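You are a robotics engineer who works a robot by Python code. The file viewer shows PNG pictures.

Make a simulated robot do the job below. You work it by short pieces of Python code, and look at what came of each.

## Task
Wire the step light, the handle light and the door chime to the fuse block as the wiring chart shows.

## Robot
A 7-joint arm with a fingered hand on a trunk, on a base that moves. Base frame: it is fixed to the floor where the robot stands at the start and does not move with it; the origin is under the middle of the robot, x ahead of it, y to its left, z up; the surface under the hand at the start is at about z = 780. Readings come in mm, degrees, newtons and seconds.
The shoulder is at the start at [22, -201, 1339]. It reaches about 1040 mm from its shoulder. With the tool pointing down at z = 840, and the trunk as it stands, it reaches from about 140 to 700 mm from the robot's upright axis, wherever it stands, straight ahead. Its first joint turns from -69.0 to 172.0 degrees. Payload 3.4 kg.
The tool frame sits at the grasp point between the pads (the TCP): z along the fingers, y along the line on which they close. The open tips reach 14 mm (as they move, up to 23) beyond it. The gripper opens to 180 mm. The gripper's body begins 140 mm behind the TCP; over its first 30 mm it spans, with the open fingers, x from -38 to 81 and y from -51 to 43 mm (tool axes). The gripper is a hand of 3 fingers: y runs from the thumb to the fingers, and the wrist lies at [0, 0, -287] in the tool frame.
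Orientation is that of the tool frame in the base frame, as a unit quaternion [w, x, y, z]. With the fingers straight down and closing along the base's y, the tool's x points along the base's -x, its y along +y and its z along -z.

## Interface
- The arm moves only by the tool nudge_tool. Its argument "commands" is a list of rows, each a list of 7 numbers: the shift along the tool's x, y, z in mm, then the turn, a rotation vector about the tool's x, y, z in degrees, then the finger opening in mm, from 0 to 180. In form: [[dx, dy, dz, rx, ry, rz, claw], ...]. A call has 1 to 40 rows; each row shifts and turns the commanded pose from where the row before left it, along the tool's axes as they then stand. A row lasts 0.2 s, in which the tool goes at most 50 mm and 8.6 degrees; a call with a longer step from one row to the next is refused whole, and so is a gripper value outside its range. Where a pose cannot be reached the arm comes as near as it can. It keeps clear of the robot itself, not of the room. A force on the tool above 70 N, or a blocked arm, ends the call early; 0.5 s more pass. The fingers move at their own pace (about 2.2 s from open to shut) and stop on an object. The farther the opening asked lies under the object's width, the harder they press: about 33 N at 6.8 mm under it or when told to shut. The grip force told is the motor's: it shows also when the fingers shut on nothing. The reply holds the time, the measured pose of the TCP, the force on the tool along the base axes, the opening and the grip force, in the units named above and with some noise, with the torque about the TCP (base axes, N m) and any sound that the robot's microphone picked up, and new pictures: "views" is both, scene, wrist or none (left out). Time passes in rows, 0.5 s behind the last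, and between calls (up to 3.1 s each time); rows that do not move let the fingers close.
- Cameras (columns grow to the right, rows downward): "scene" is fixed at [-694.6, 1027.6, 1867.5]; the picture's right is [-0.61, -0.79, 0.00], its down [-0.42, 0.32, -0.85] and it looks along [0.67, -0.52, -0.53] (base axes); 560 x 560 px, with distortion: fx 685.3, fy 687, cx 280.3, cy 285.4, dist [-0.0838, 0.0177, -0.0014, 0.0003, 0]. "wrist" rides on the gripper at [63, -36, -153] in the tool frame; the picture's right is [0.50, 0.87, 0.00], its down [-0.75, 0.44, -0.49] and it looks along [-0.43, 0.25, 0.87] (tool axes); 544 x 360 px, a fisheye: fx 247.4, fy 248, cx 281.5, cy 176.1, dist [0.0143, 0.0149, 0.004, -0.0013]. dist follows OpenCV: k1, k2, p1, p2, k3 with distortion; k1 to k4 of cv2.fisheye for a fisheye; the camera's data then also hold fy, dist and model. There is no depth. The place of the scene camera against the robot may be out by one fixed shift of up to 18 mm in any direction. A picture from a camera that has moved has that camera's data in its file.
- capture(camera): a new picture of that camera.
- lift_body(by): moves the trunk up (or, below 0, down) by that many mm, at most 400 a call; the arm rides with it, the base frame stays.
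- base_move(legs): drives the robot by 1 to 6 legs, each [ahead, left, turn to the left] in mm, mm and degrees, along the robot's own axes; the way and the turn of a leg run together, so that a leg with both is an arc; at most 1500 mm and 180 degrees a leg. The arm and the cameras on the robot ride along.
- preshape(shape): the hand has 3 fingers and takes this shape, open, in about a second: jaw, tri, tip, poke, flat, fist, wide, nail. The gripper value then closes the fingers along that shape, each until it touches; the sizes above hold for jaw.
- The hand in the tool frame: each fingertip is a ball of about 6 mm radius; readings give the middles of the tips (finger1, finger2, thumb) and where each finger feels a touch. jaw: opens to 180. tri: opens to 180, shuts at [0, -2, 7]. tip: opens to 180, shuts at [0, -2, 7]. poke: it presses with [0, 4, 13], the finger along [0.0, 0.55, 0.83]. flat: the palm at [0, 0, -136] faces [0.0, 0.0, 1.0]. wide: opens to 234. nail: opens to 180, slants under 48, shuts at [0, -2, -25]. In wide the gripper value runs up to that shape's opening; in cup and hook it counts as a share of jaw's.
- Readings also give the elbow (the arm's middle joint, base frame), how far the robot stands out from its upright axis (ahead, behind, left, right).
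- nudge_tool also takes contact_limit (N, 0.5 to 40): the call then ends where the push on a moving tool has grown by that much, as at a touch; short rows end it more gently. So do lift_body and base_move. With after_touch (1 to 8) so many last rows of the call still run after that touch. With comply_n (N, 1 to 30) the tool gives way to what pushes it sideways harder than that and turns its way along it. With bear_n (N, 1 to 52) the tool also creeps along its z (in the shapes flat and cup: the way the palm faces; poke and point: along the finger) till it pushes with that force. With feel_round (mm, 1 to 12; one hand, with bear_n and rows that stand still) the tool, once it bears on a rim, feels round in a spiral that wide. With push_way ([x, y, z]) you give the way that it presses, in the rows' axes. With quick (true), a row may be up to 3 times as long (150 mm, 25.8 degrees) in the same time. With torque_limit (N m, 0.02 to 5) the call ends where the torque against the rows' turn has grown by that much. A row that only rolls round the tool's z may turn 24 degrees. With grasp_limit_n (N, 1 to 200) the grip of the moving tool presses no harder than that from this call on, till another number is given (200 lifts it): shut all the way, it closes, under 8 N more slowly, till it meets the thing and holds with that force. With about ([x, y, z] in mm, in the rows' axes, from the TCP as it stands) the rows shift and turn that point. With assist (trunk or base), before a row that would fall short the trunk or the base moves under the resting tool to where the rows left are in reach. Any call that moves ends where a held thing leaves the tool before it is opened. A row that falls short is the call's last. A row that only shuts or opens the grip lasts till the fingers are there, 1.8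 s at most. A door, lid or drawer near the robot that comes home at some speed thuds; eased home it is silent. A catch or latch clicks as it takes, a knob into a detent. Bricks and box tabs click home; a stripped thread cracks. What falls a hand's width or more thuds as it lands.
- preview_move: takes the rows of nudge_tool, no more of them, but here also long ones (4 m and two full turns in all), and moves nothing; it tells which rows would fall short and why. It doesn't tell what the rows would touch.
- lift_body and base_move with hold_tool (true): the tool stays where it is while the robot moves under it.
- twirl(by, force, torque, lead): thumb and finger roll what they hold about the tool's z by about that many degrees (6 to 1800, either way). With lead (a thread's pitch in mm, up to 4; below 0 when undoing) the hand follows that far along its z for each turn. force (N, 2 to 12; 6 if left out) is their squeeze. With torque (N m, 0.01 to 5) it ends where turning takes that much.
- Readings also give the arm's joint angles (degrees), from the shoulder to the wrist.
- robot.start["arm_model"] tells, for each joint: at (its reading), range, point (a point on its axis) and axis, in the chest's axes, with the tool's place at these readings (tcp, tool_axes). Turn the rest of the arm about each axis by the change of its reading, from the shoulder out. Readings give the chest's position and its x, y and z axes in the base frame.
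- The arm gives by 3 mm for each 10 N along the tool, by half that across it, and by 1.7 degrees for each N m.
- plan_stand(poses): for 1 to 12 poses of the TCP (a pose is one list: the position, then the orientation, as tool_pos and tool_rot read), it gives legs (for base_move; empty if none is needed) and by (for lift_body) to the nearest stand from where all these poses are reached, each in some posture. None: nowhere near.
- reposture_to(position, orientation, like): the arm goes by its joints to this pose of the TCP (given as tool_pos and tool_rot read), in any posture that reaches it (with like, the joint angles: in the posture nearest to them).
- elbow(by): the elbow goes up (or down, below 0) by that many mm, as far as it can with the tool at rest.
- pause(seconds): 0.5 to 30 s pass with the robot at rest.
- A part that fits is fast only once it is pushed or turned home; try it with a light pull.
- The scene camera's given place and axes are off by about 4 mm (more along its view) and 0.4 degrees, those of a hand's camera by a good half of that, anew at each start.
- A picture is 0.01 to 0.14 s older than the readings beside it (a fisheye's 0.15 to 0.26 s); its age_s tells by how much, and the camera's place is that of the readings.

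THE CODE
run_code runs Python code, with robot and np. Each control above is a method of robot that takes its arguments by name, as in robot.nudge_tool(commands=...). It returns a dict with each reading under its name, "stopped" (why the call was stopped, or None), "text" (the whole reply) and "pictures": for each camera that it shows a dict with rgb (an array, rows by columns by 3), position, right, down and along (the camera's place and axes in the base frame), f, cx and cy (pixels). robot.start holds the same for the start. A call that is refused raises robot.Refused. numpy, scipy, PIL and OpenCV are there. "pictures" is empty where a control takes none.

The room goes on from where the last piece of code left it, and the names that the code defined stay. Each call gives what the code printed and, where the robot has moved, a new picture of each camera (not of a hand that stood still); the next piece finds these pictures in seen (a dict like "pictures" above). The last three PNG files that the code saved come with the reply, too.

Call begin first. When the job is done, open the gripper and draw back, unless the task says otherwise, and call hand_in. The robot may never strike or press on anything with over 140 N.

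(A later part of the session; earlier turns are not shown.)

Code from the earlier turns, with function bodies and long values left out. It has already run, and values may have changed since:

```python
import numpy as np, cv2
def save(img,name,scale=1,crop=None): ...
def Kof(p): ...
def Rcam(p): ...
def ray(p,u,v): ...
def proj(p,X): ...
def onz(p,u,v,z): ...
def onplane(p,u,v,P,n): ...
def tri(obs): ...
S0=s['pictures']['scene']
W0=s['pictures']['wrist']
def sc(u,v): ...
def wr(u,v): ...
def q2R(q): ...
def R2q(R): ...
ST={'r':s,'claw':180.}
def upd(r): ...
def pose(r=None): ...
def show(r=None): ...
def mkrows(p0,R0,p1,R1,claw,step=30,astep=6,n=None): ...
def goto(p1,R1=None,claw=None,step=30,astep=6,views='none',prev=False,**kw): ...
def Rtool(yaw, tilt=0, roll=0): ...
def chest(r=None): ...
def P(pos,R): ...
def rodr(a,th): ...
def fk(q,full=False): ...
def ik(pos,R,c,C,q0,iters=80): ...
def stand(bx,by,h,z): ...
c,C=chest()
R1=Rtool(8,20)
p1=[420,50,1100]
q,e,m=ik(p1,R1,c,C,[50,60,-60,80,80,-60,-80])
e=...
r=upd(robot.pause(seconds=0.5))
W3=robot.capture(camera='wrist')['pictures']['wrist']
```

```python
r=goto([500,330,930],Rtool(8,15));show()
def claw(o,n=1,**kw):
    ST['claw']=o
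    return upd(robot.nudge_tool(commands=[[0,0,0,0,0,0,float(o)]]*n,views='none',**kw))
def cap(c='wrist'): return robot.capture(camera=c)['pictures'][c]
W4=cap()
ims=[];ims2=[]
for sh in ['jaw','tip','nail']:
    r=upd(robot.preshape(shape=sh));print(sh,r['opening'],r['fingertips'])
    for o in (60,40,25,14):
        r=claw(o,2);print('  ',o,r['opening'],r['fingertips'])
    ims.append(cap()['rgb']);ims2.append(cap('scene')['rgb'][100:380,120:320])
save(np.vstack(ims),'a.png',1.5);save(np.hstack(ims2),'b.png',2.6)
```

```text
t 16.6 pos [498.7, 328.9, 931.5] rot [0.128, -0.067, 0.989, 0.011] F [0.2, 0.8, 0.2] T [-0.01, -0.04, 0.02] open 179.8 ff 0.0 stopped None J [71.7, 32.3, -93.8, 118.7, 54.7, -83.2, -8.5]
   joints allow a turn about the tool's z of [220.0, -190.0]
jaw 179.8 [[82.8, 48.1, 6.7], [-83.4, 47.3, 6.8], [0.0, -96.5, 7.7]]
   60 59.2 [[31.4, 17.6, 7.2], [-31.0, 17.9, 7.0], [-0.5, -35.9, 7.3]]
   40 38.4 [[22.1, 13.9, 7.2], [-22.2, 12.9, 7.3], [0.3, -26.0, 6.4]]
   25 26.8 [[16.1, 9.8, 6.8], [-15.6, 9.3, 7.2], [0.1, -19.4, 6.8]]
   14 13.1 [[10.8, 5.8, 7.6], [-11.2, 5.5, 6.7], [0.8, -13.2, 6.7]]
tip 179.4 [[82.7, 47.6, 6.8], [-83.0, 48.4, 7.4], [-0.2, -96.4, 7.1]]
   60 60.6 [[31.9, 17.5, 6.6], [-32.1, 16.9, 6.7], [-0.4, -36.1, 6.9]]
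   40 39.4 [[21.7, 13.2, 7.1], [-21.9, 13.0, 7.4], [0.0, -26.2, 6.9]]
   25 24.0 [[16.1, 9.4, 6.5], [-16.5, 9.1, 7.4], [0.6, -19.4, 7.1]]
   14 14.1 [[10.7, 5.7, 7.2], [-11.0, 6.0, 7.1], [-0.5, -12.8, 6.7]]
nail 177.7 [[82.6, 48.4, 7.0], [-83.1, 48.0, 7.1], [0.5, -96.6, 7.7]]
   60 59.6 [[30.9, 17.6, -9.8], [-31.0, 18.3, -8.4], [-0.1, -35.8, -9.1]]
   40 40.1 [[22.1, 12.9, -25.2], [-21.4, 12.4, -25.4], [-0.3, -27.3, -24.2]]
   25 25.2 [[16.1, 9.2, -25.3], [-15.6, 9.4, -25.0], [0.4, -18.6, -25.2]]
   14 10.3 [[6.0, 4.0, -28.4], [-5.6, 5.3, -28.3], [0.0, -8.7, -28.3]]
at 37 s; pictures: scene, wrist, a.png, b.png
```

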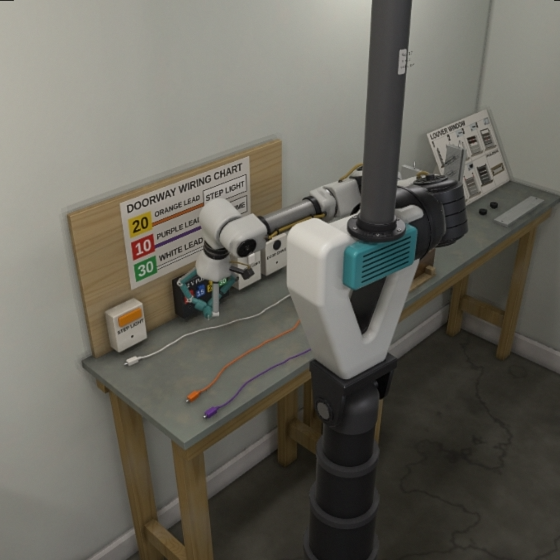

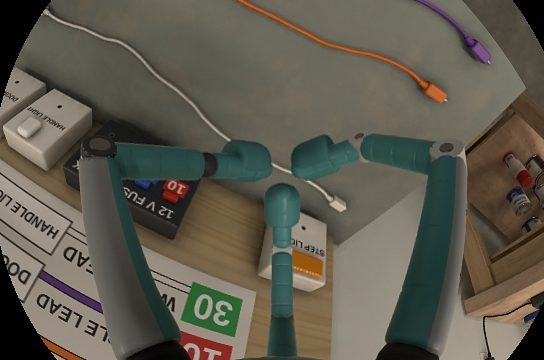

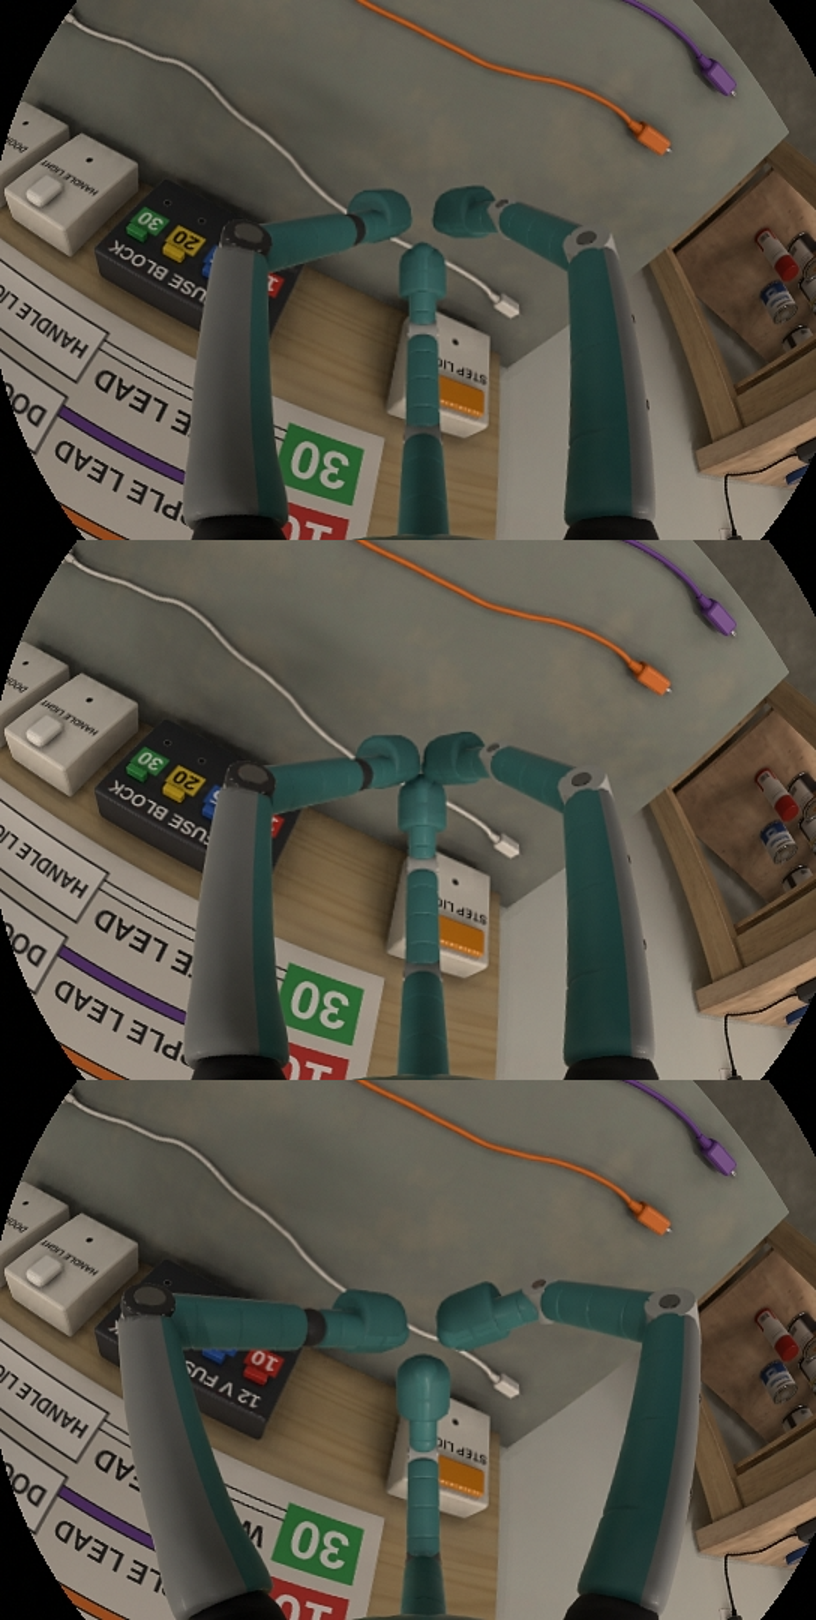

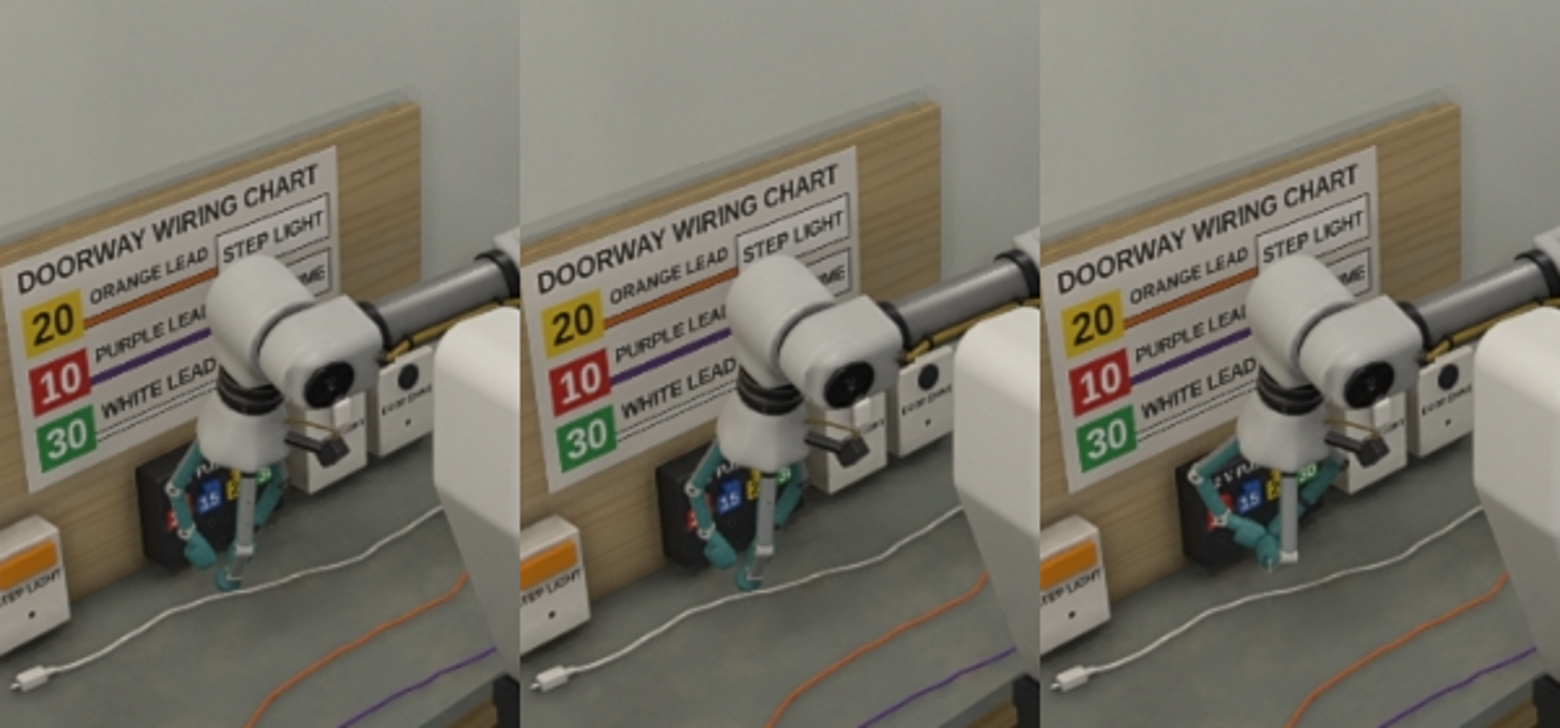

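```python
def t2b(X,r=None):
    p,R=pose(r);return p+np.atleast_2d(X)@R.T
def zoom(p,center,half,scale,marks=None,rgb=None,gain=1.0):
    img=p['rgb'] if rgb is None else rgb
    u0,v0=center[0]-half,center[1]-half
    M=np.array([[scale,0,-u0*scale],[0,scale,-v0*scale]],float)
    n=int(2*half*scale)
    out=cv2.warpAffine(img,M,(n,n),flags=cv2.INTER_CUBIC)
    out=np.clip(out.astype(float)*gain,0,255).astype(np.uint8)
    if marks is not None:
        for u,v in marks: cv2.circle(out,(int(round((u-u0)*scale)),int(round((v-v0)*scale))),3,(255,0,0),-1)
    return out
ims=[]
for sh in ['jaw','tip']:
    r=upd(robot.preshape(shape=sh))
    for o in (25,14,0):
        r=claw(o,2);r=upd(robot.pause(seconds=1.0));rr=robot.capture(camera='wrist');p=rr['pictures']['wrist']
        print(sh,o,r['opening'],r['fingertips'],r['finger_force'])
        ims.append(zoom(p,(282,160),60,4,proj(p,t2b(r['fingertips'])),gain=1.6))
save(np.vstack([np.hstack(ims[:3]),np.hstack(ims[3:])]),'a.png')
print(r['text'])
```

```text
jaw 25 24.5 [[15.6, 9.7, 7.4], [-16.4, 8.8, 8.0], [0.2, -18.4, 7.9]] 0.1
jaw 14 14.3 [[11.1, 8.0, 7.4], [-11.3, 6.9, 8.0], [-0.6, -13.4, 7.7]] 0.0
jaw 0 0.0 [[3.1, 4.9, 6.7], [-4.6, 3.9, 6.6], [0.1, 0.8, 4.7]] 33.5
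tip 25 23.0 [[16.6, 9.1, 8.0], [-16.0, 9.5, 8.4], [0.4, -18.8, 7.9]] 0.1
tip 14 14.7 [[11.5, 6.1, 7.1], [-10.9, 6.7, 6.9], [-0.3, -13.2, 6.8]] 0.1
tip 0 0.1 [[2.5, -12.2, 4.2], [15.1, 1.7, 0.5], [-0.1, 4.9, 4.0]] 33.0
time: 55.1
tool_pos: [498.7, 328.7, 931.6]
tool_rot: [0.129, -0.068, 0.989, 0.012]
contact_force: [-0.3, -0.6, 0.2]
mean force: [-0.32, 0.1, 0.03]
wrist_torque: [-0.01, -0.02, 0.0]
opening: 0.1
finger_force: 33.0
shape: tip
fingertips: [[2.5, -12.2, 4.2], [15.1, 1.7, 0.5], [-0.1, 4.9, 4.0]]
joint angles: [71.7, 32.4, -93.8, 118.7, 54.7, -83.1, -8.6]
elbow: [315.8, -30.2, 1227.9]
trunk travel left (down, up): [-445.0, 97.0]
robot x, y, heading: [-28.4, 347.1, 0.0]
stands out: [556.0, 272.0, 268.0, 450.0]
chest position: [-26.2, 344.2, 1341.7]
chest axes: [[1.0, 0.0026, -0.0078], [-0.0025, 1.0, 0.0032], [0.0078, -0.0032, 1.0]]
at 55 s; pictures: scene, wrist, a.png
```

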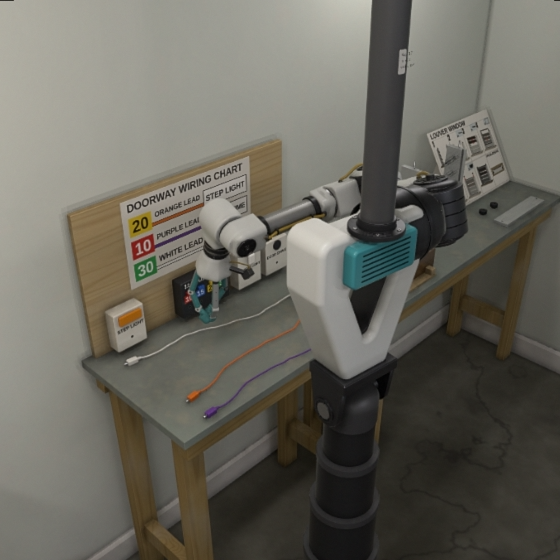

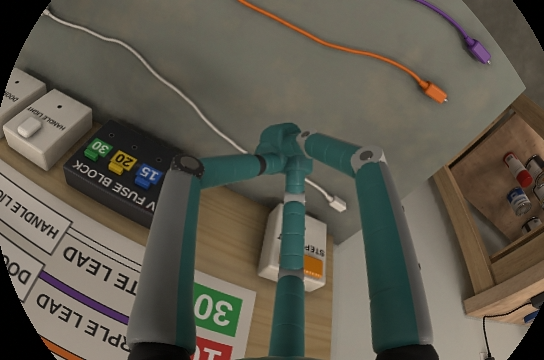

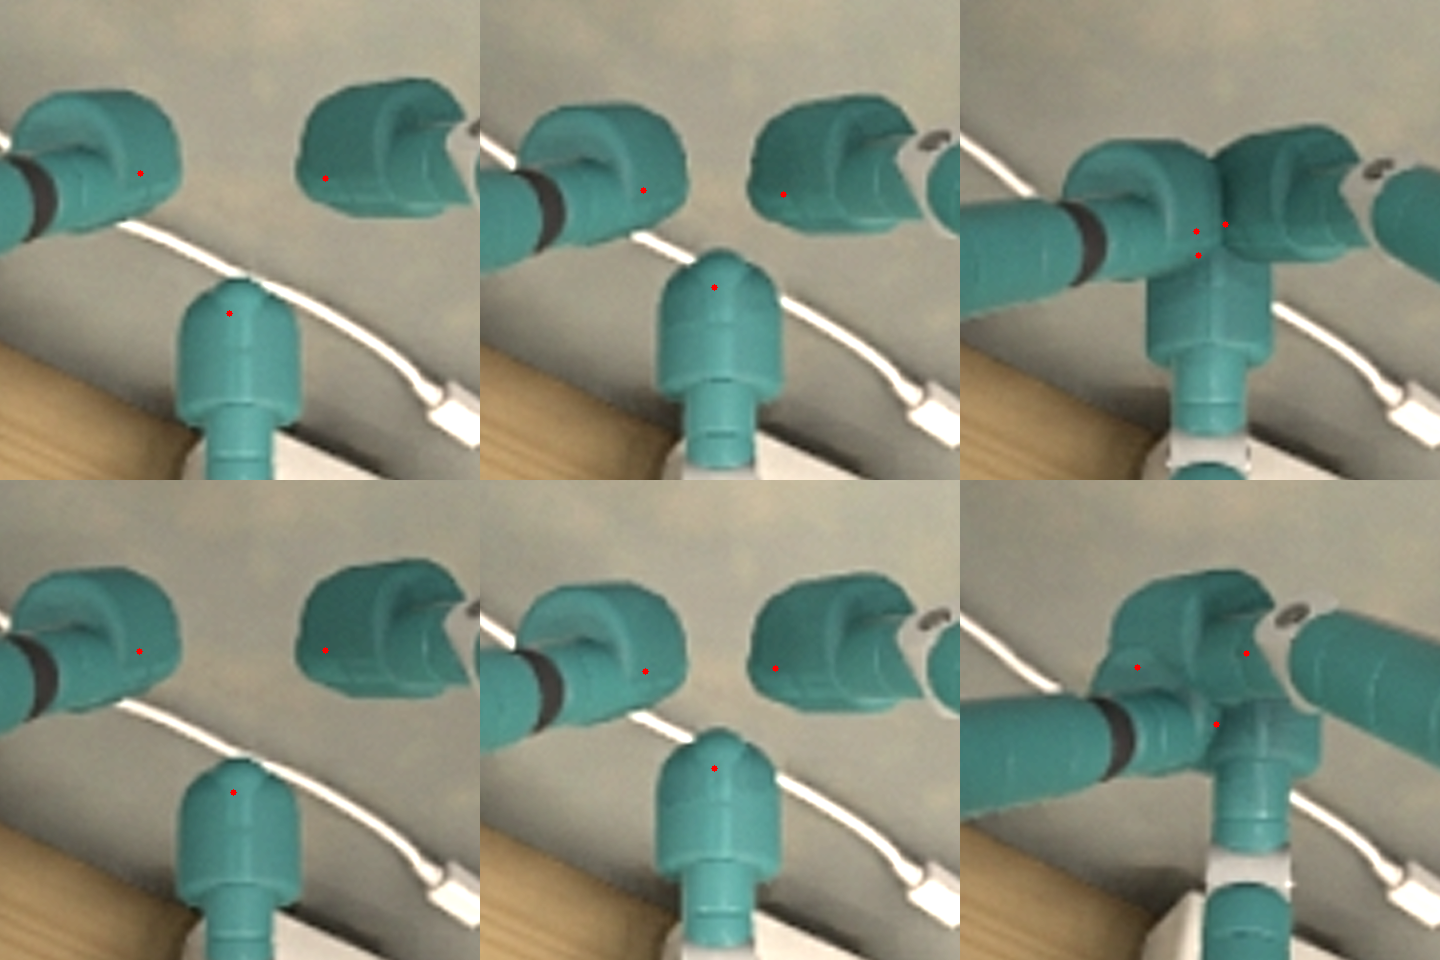

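```python
r=upd(robot.preshape(shape='jaw'));r=claw(80,2)
YAW=7.7
nn=np.array([np.cos(np.radians(YAW)),np.sin(np.radians(YAW)),0]);ll=np.array([-nn[1],nn[0],0]);zz=np.array([0,0,1.])
O=np.array([704.,54,845])
def B(a,b,c): return O+a*nn+b*ll+c*zz
V=[]
def look(keep=True):
    upd(robot.pause(seconds=0.5))
    rr=robot.capture(camera='wrist');p=dict(rr['pictures']['wrist'])
    p['tp'],p['tR']=pose();p['tips']=ST['r']['fingertips']
    if keep: V.append(p)
    return p
print(rr.keys())
for b in (420,300,180,60,-70):
    goto(B(-90,b,45),Rtool(YAW,32));p=look();show()
save(np.vstack([np.hstack([V[0]['rgb'],V[1]['rgb']]),np.hstack([V[2]['rgb'],V[3]['rgb']]),np.hstack([V[4]['rgb'],V[4]['rgb']*0])]),'a.png',1.4)
```

```text
dict_keys(['stopped', 'text', 'taken', 'pictures'])
t 62.8 pos [557.8, 457.9, 888.7] rot [0.275, -0.065, 0.959, 0.02] F [1.1, 0.2, 0.0] T [0.0, 0.0, 0.01] open 79.6 ff 0.0 stopped None J [66.3, 14.5, -101.1, 102.3, 30.5, -78.4, 1.5]
   mean force [0.12, 0.13, -0.24]
t 64.5 pos [574.7, 338.0, 890.7] rot [0.274, -0.067, 0.959, 0.015] F [0.6, 0.1, -0.8] T [-0.01, 0.02, 0.01] open 79.6 ff 0.0 stopped None J [67.8, 30.2, -101.9, 110.3, 29.8, -72.5, -3.1]
   mean force [-0.14, -0.09, 0.26]
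t 66.9 pos [591.0, 221.0, 890.1] rot [0.277, -0.066, 0.959, 0.017] F [1.0, 0.6, -0.1] T [-0.02, 0.0, -0.02] open 79.6 ff 0.0 stopped None J [68.7, 45.3, -102.0, 113.3, 30.3, -62.4, -10.4]
   mean force [0.0, 0.07, -0.24]
t 69.1 pos [606.5, 100.2, 888.7] rot [0.273, -0.065, 0.96, 0.021] F [0.3, -1.1, 0.6] T [-0.02, 0.01, 0.01] open 79.6 ff 0.1 stopped None J [69.6, 57.5, -101.8, 110.7, 35.6, -50.8, -21.8]
   mean force [0.2, -0.2, -0.02]
t 71.7 pos [624.0, -25.8, 890.6] rot [0.276, -0.062, 0.959, 0.018] F [-0.2, -0.1, 0.3] T [0.02, -0.02, 0.01] open 79.6 ff 0.1 stopped None J [72.1, 66.2, -102.7, 103.2, 46.3, -39.7, -37.5]
   mean force [0.13, -0.03, 0.22]
at 72 s; pictures: scene, wrist, a.png
```

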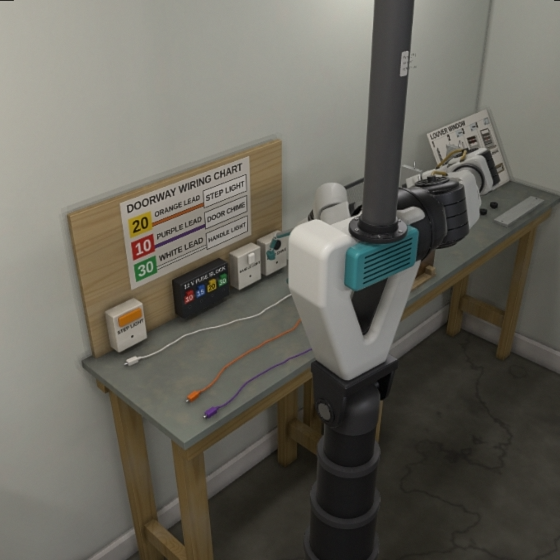

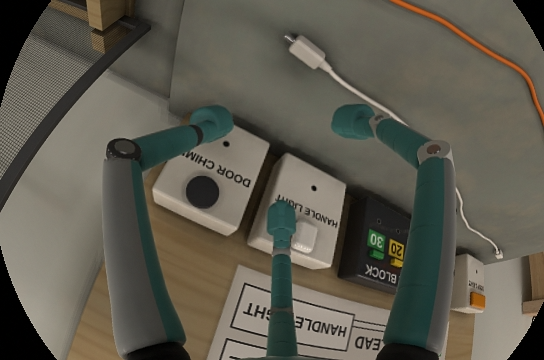

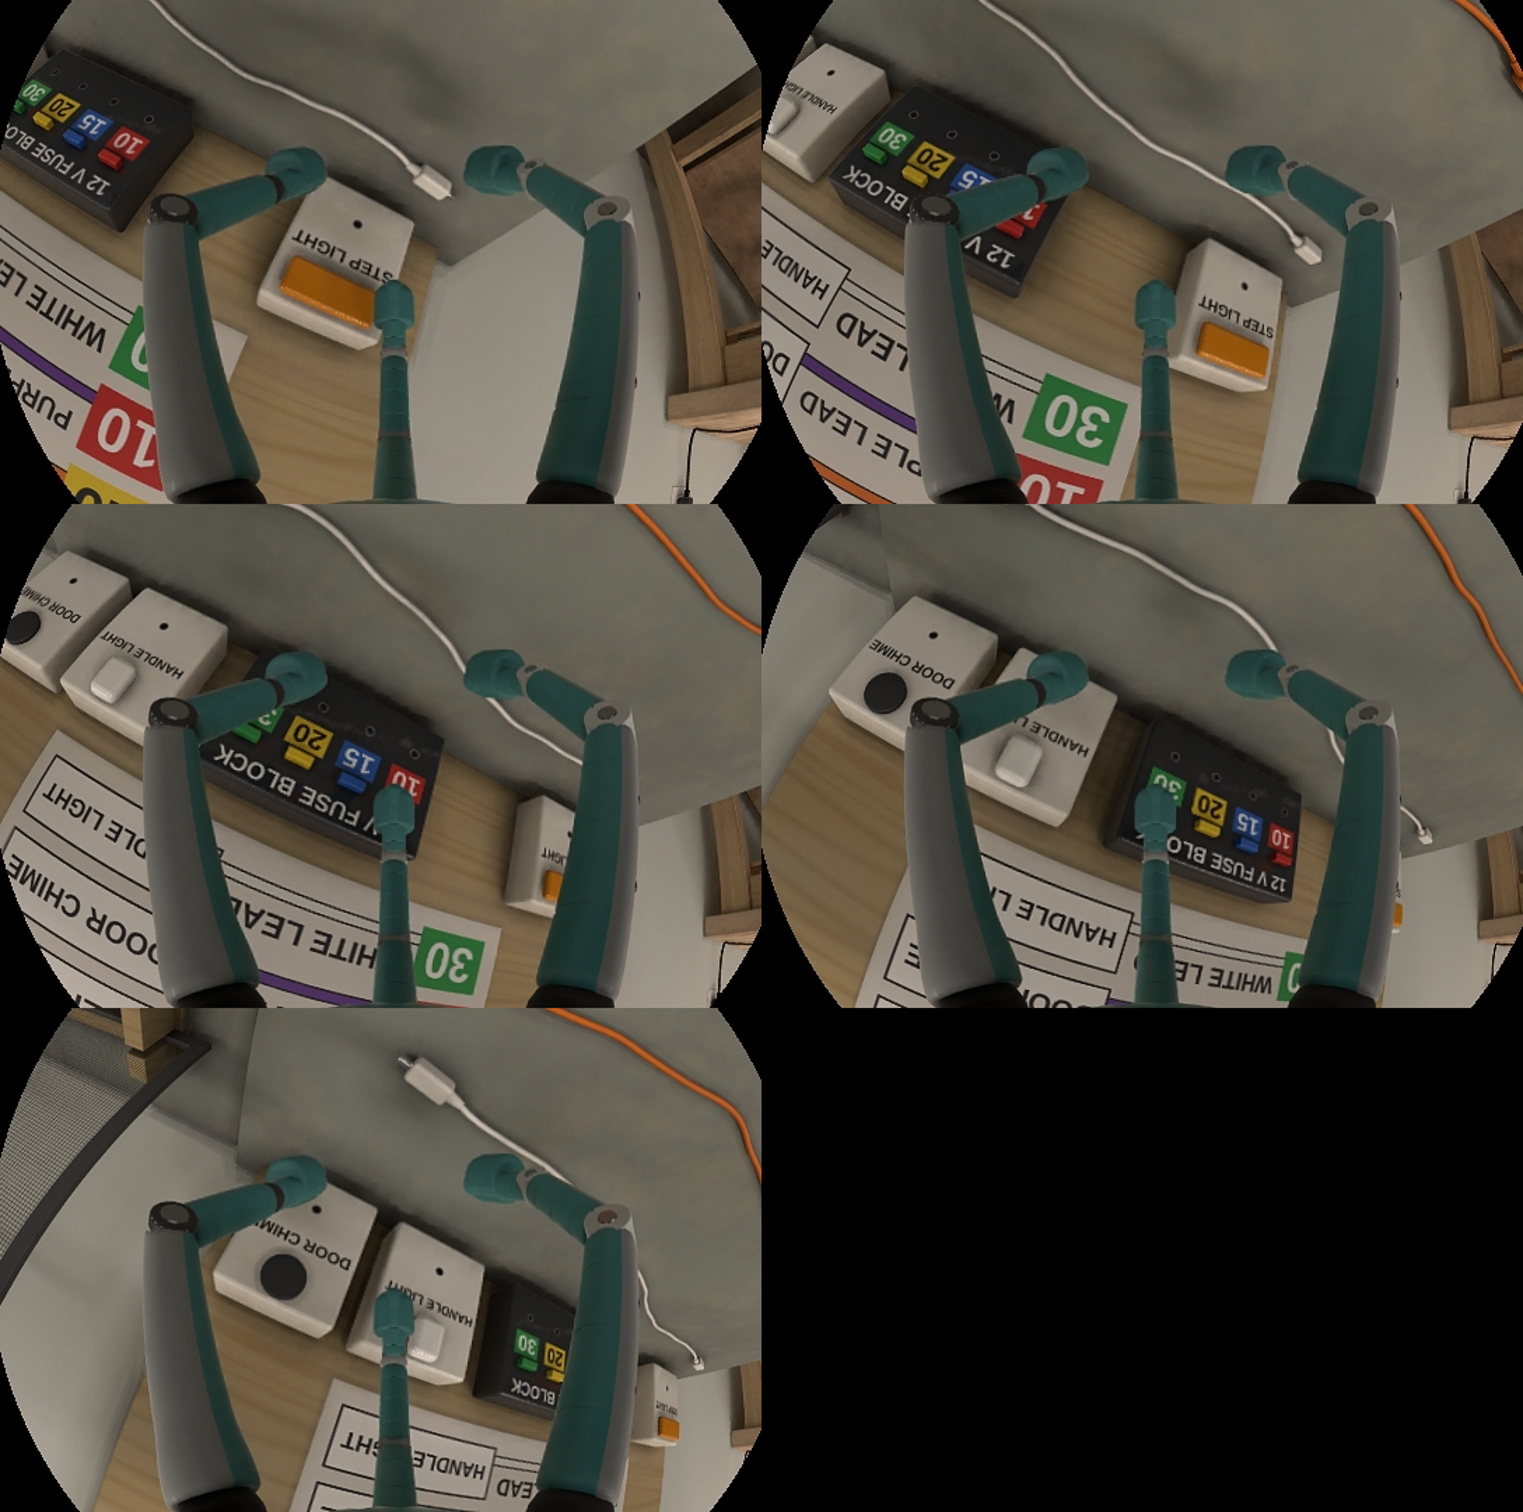

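```python
def mo(u,v):
    U=(u+.5)/1.4-.5;Vv=(v+.5)/1.4-.5;i=int(Vv//360)*2+int(U//544);return (V[i],U%544,Vv%360)
raw={'step':[(357,224),(1244,286),(667,1388)],'f10':[(149,119),(415,753),(1285,809)],'f15':[(114,101),(994,156),(370,731),(1254,795)],'f20':[(82,86),(952,134),(323,707),(1216,776)],'f30':[(54,72),(915,114),(1174,756),(530,1321)],'handle':[(830,72),(163,626),(439,1271)],'chime':[(73,580),(933,635),(316,1209)]}
SK={}
def toB(X): 
    d=np.array(X)-O;return np.stack([d@nn,d@ll,d@zz],-1)
for k,v in raw.items():
    X,e=tri([mo(*a) for a in v]);SK[k]=X;print(k,X,toB(X),e)
def rect(p,P,e1,e2,half1,half2,ppm,gain=1.0):
    a=np.arange(-half1,half1+1e-6,1/ppm);b=np.arange(-half2,half2+1e-6,1/ppm)
    A,Bq=np.meshgrid(a,b);X=np.array(P)+A.reshape(-1,1)*e1+Bq.reshape(-1,1)*e2
    uv=proj(p,X).reshape(len(b),len(a),2).astype(np.float32)
    o=cv2.remap(p['rgb'],uv[...,0],uv[...,1],cv2.INTER_CUBIC)
    return np.clip(o.astype(float)*gain,0,255).astype(np.uint8)
rows=[]
for p in V:
    rows.append(np.hstack([cv2.drawMarker(rect(p,SK[k],-ll,-zz,10,10,9,gain=1.3 if k[0]!='f' else 3.5),(90,90),(255,0,0),cv2.MARKER_CROSS,8) for k in SK]))
save(np.vstack(rows),'a.png')
```

```text
step [644.4  465.67 843.51] [ -3.9  415.94  -1.49] [1.2, 0.38, 1.16]
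f10 [670.42 277.89 840.95] [ -3.28 226.37  -4.05] [0.38, 1.13, 1.36]
f15 [675.24 238.69 842.31] [ -3.75 186.88  -2.69] [1.01, 0.98, 0.93, 0.68]
f20 [681.41 198.46 842.01] [ -3.03 146.18  -2.99] [0.85, 0.97, 0.67, 0.64]
f30 [686.3  159.47 843.32] [ -3.41 106.89  -1.68] [1.64, 2.18, 1.86, 3.48]
handle [700.48  54.81 842.94] [-3.38  1.27 -2.06] [0.58, 0.61, 0.4]
chime [714.29 -53.66 843.07] [  -4.23 -108.07   -1.93] [0.68, 0.63, 0.64]
at 72 s; pictures: a.png
```

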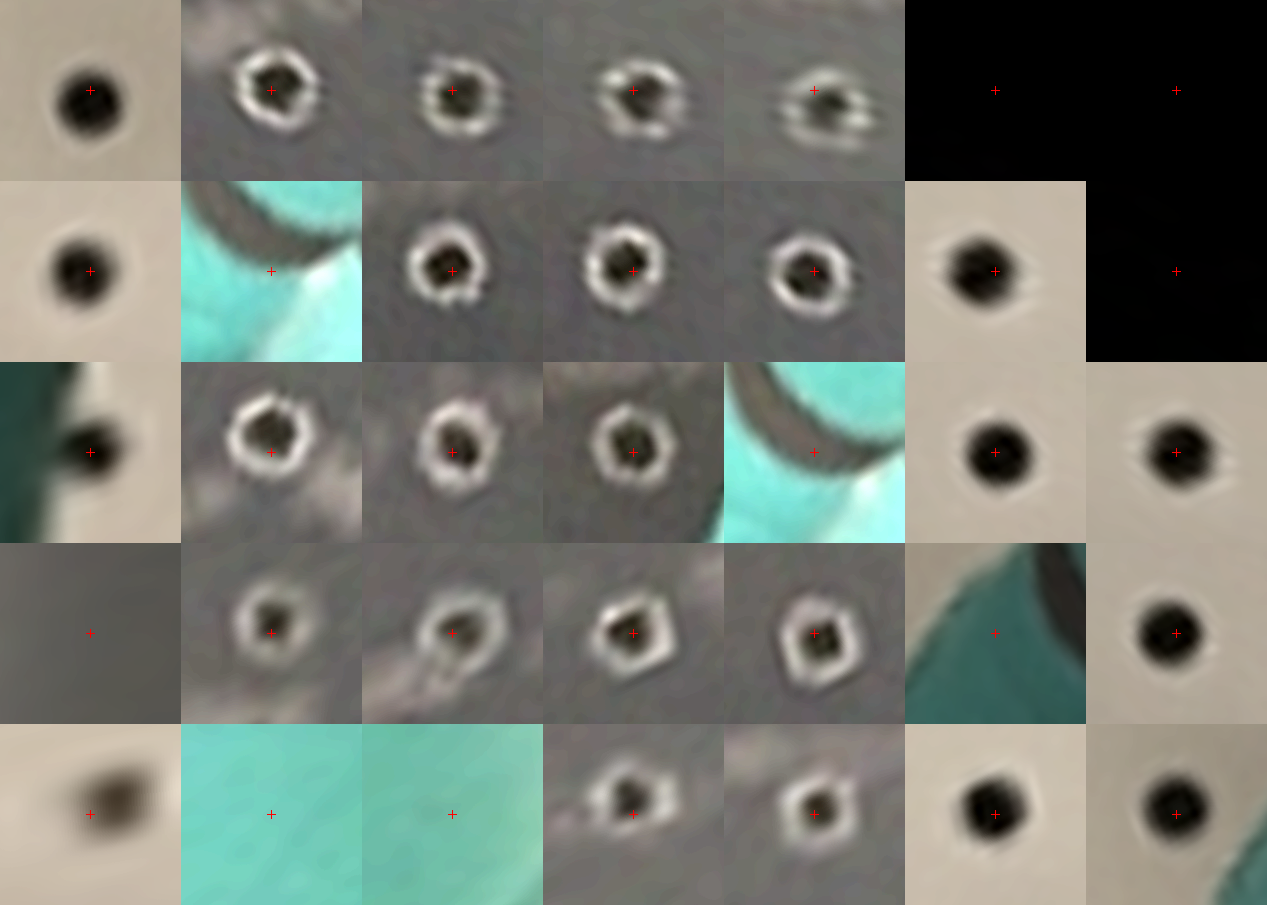

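```python
i0=len(V)
goto([560,-40,900],Rtool(YAW,15),claw=70)
goto([590,-49,850],Rtool(YAW,15));look();show()
goto([590,-45,850],Rtool(-40,15));look();show()
goto([595,-40,850],Rtool(-85,15));look();show()
goto([595,-49,850],Rtool(-85,0));look();show()
ex=np.array([1.,0,0]);ey=np.array([0,1.,0])
save(np.vstack([np.hstack([V[i0]['rgb'],V[i0+1]['rgb']]),np.hstack([V[i0+2]['rgb'],V[i0+3]['rgb']])]),'a.png',1.3)
o=[rect(p,[595,-49,810],-ey,-ex,40,30,8,gain=1.3) for p in V[i0:]]
save(np.vstack([np.hstack(o[:2]),np.hstack(o[2:])]),'b.png')
```

```text
t 74.7 pos [591.2, -48.6, 849.2] rot [0.128, -0.067, 0.99, 0.007] F [-0.6, 0.5, -0.4] T [-0.02, -0.02, -0.02] open 69.1 ff 0.1 stopped None J [78.1, 60.4, -106.9, 95.0, 70.7, -51.0, -54.5]
   mean force [-0.01, 0.03, 0.15]
t 77.6 pos [590.5, -45.1, 850.8] rot [0.122, 0.339, 0.932, -0.043] F [0.9, -0.5, 0.2] T [0.02, 0.03, 0.0] open 69.1 ff 0.0 stopped None J [75.5, 55.2, -103.7, 95.1, 61.6, -64.6, 0.7]
   mean force [-0.02, -0.01, -0.06]
t 80.2 pos [593.7, -40.8, 848.4] rot [0.096, 0.671, 0.73, -0.087] F [0.1, -0.4, 0.1] T [-0.01, -0.01, 0.01] open 69.1 ff 0.1 stopped None J [73.7, 46.1, -98.6, 84.0, 67.3, -77.8, 39.7]
   mean force [0.0, -0.19, -0.07]
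t 82.1 pos [594.9, -48.7, 851.6] rot [0.003, 0.676, 0.737, 0.0] F [-0.5, 0.3, 0.3] T [-0.01, -0.01, 0.03] open 69.1 ff 0.0 stopped None J [73.5, 49.9, -93.8, 78.4, 81.8, -71.6, 25.6]
   mean force [-0.07, -0.03, 0.01]
at 82 s; pictures: scene, wrist, a.png, b.png
```

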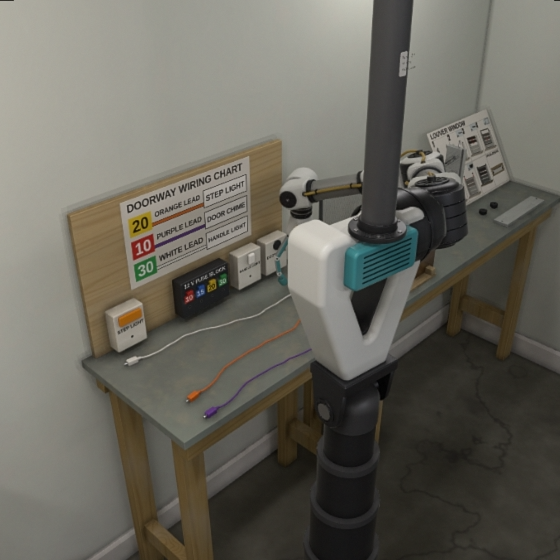

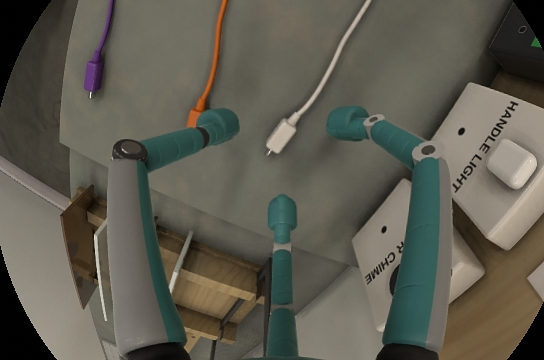

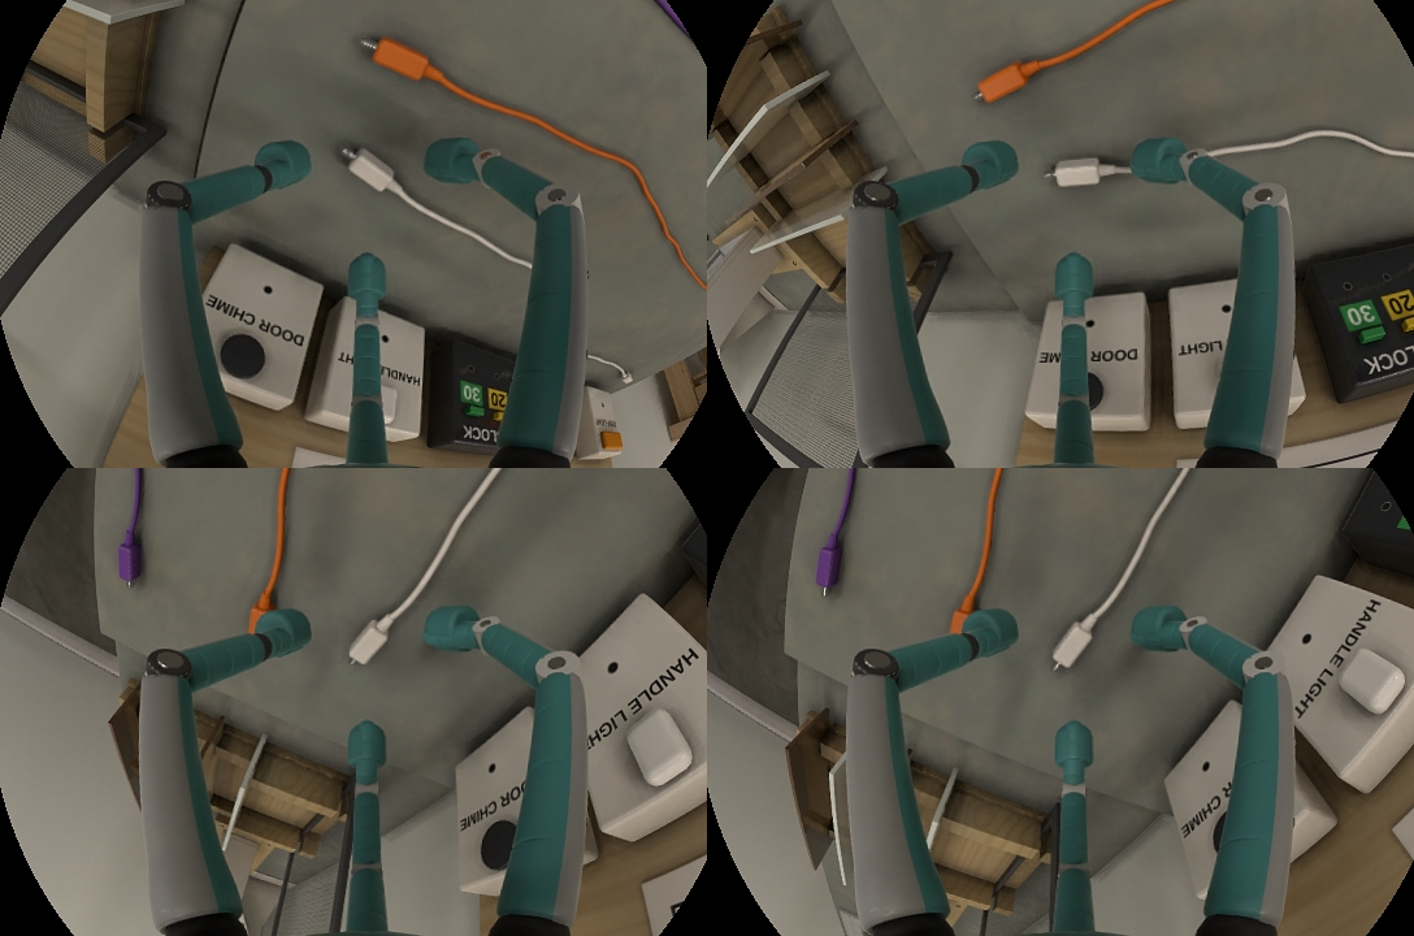

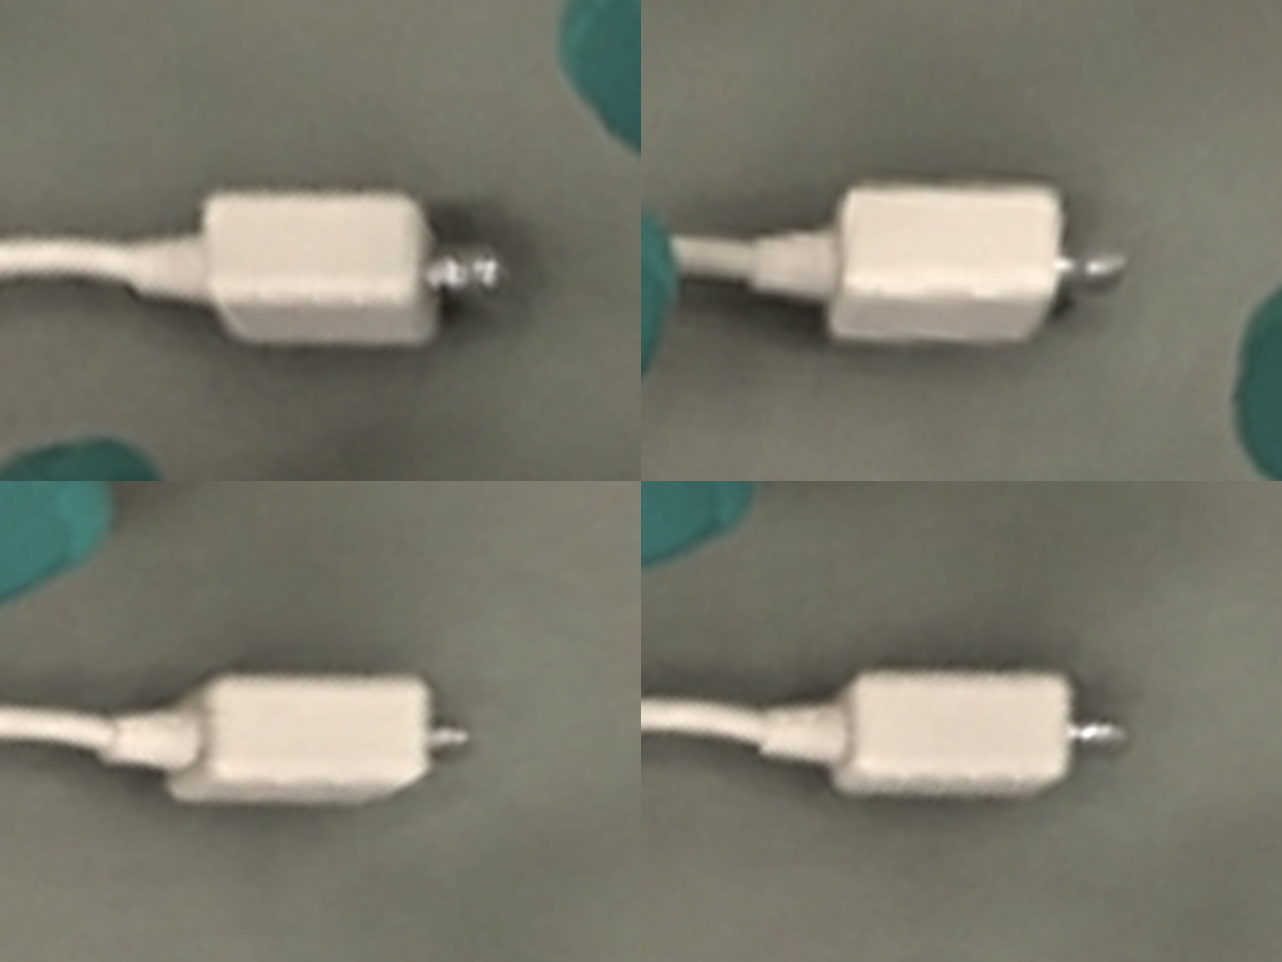

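```python
r=claw(17,2);p=look(False);print(p['tips'])
def toolcam(p):
    q=dict(p);R=p['tR']
    q['position']=R.T@(p['position']-p['tp'])
    for k in('right','down','along'): q[k]=R.T@p[k]
    return q
pt=toolcam(p);print(pt['position'],pt['right'],pt['down'],pt['along'])
def grid(img,ppm,h1,h2,step=10,col=(255,255,0)):
    img=img.copy();ov=img.copy()
    for a in np.arange(-(h1//step)*step,h1+1,step): cv2.line(ov,(int(round((a+h1)*ppm)),0),(int(round((a+h1)*ppm)),img.shape[0]),(255,0,0) if a==0 else col,1)
    for b in np.arange(-(h2//step)*step,h2+1,step): cv2.line(ov,(0,int(round((b+h2)*ppm))),(img.shape[1],int(round((b+h2)*ppm))),(255,0,0) if b==0 else col,1)
    return cv2.addWeighted(ov,.4,img,.6,0)
a=grid(rect(pt,[0,-40,-50],-ey,zz,50,80,6,gain=1.6),6,50,80)
e1=np.array([.866,.5,0]);b=grid(rect(pt,40*e1+[0,0,-50],e1,zz,50,80,6,gain=1.6),6,50,80)
save(np.hstack([a,b]),'a.png')
c1=grid(rect(V[2],B(-3.6,166,20),-ll,-zz,110,70,3,gain=1.8),3,110,70)
c2=grid(rect(V[3],B(-3.6,166,20),-ll,-zz,110,70,3,gain=1.8),3,110,70)
c3=grid(rect(V[0],B(-3.6,416,20),-ll,-zz,110,70,3,gain=1.3),3,110,70)
c4=grid(rect(V[4],B(-3.6,-54,20),-ll,-zz,110,70,3,gain=1.3),3,110,70)
save(np.vstack([np.hstack([c1,c2]),np.hstack([c3,c4])]),'b.png')
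for n,v in {'fuse20':[(936,181),(300,758),(1207,828),(43,121)],'steplamp':[(290,262),(1206,328)],'handle':[(110,680),(1016,764),(428,1345)],'chime':[(884,693),(283,1277),(22,628)]}.items():
    if n=='fuse20': v[0]=(916,181)
    X,e=tri([mo(*a) for a in v]);print(n,toB(X),e)
```

```text
[[12.3, 7.2, 8.2], [-13.3, 8.2, 8.4], [0.0, -14.0, 7.9]]
[  63.06  -35.23 -150.32] [0.5  0.87 0.  ] [-0.75  0.43 -0.49] [-0.43  0.24  0.87]
fuse20 [ -4.72 147.36  44.21] [3.04, 0.11, 1.08, 2.11]
steplamp [-14.58 382.6   52.99] [0.08, 0.08]
handle [-13.13   2.31  62.57] [1.08, 0.75, 1.56]
chime [  -5.26 -108.     58.58] [0.43, 0.28, 0.18]
at 84 s; pictures: scene, wrist, a.png, b.png
```

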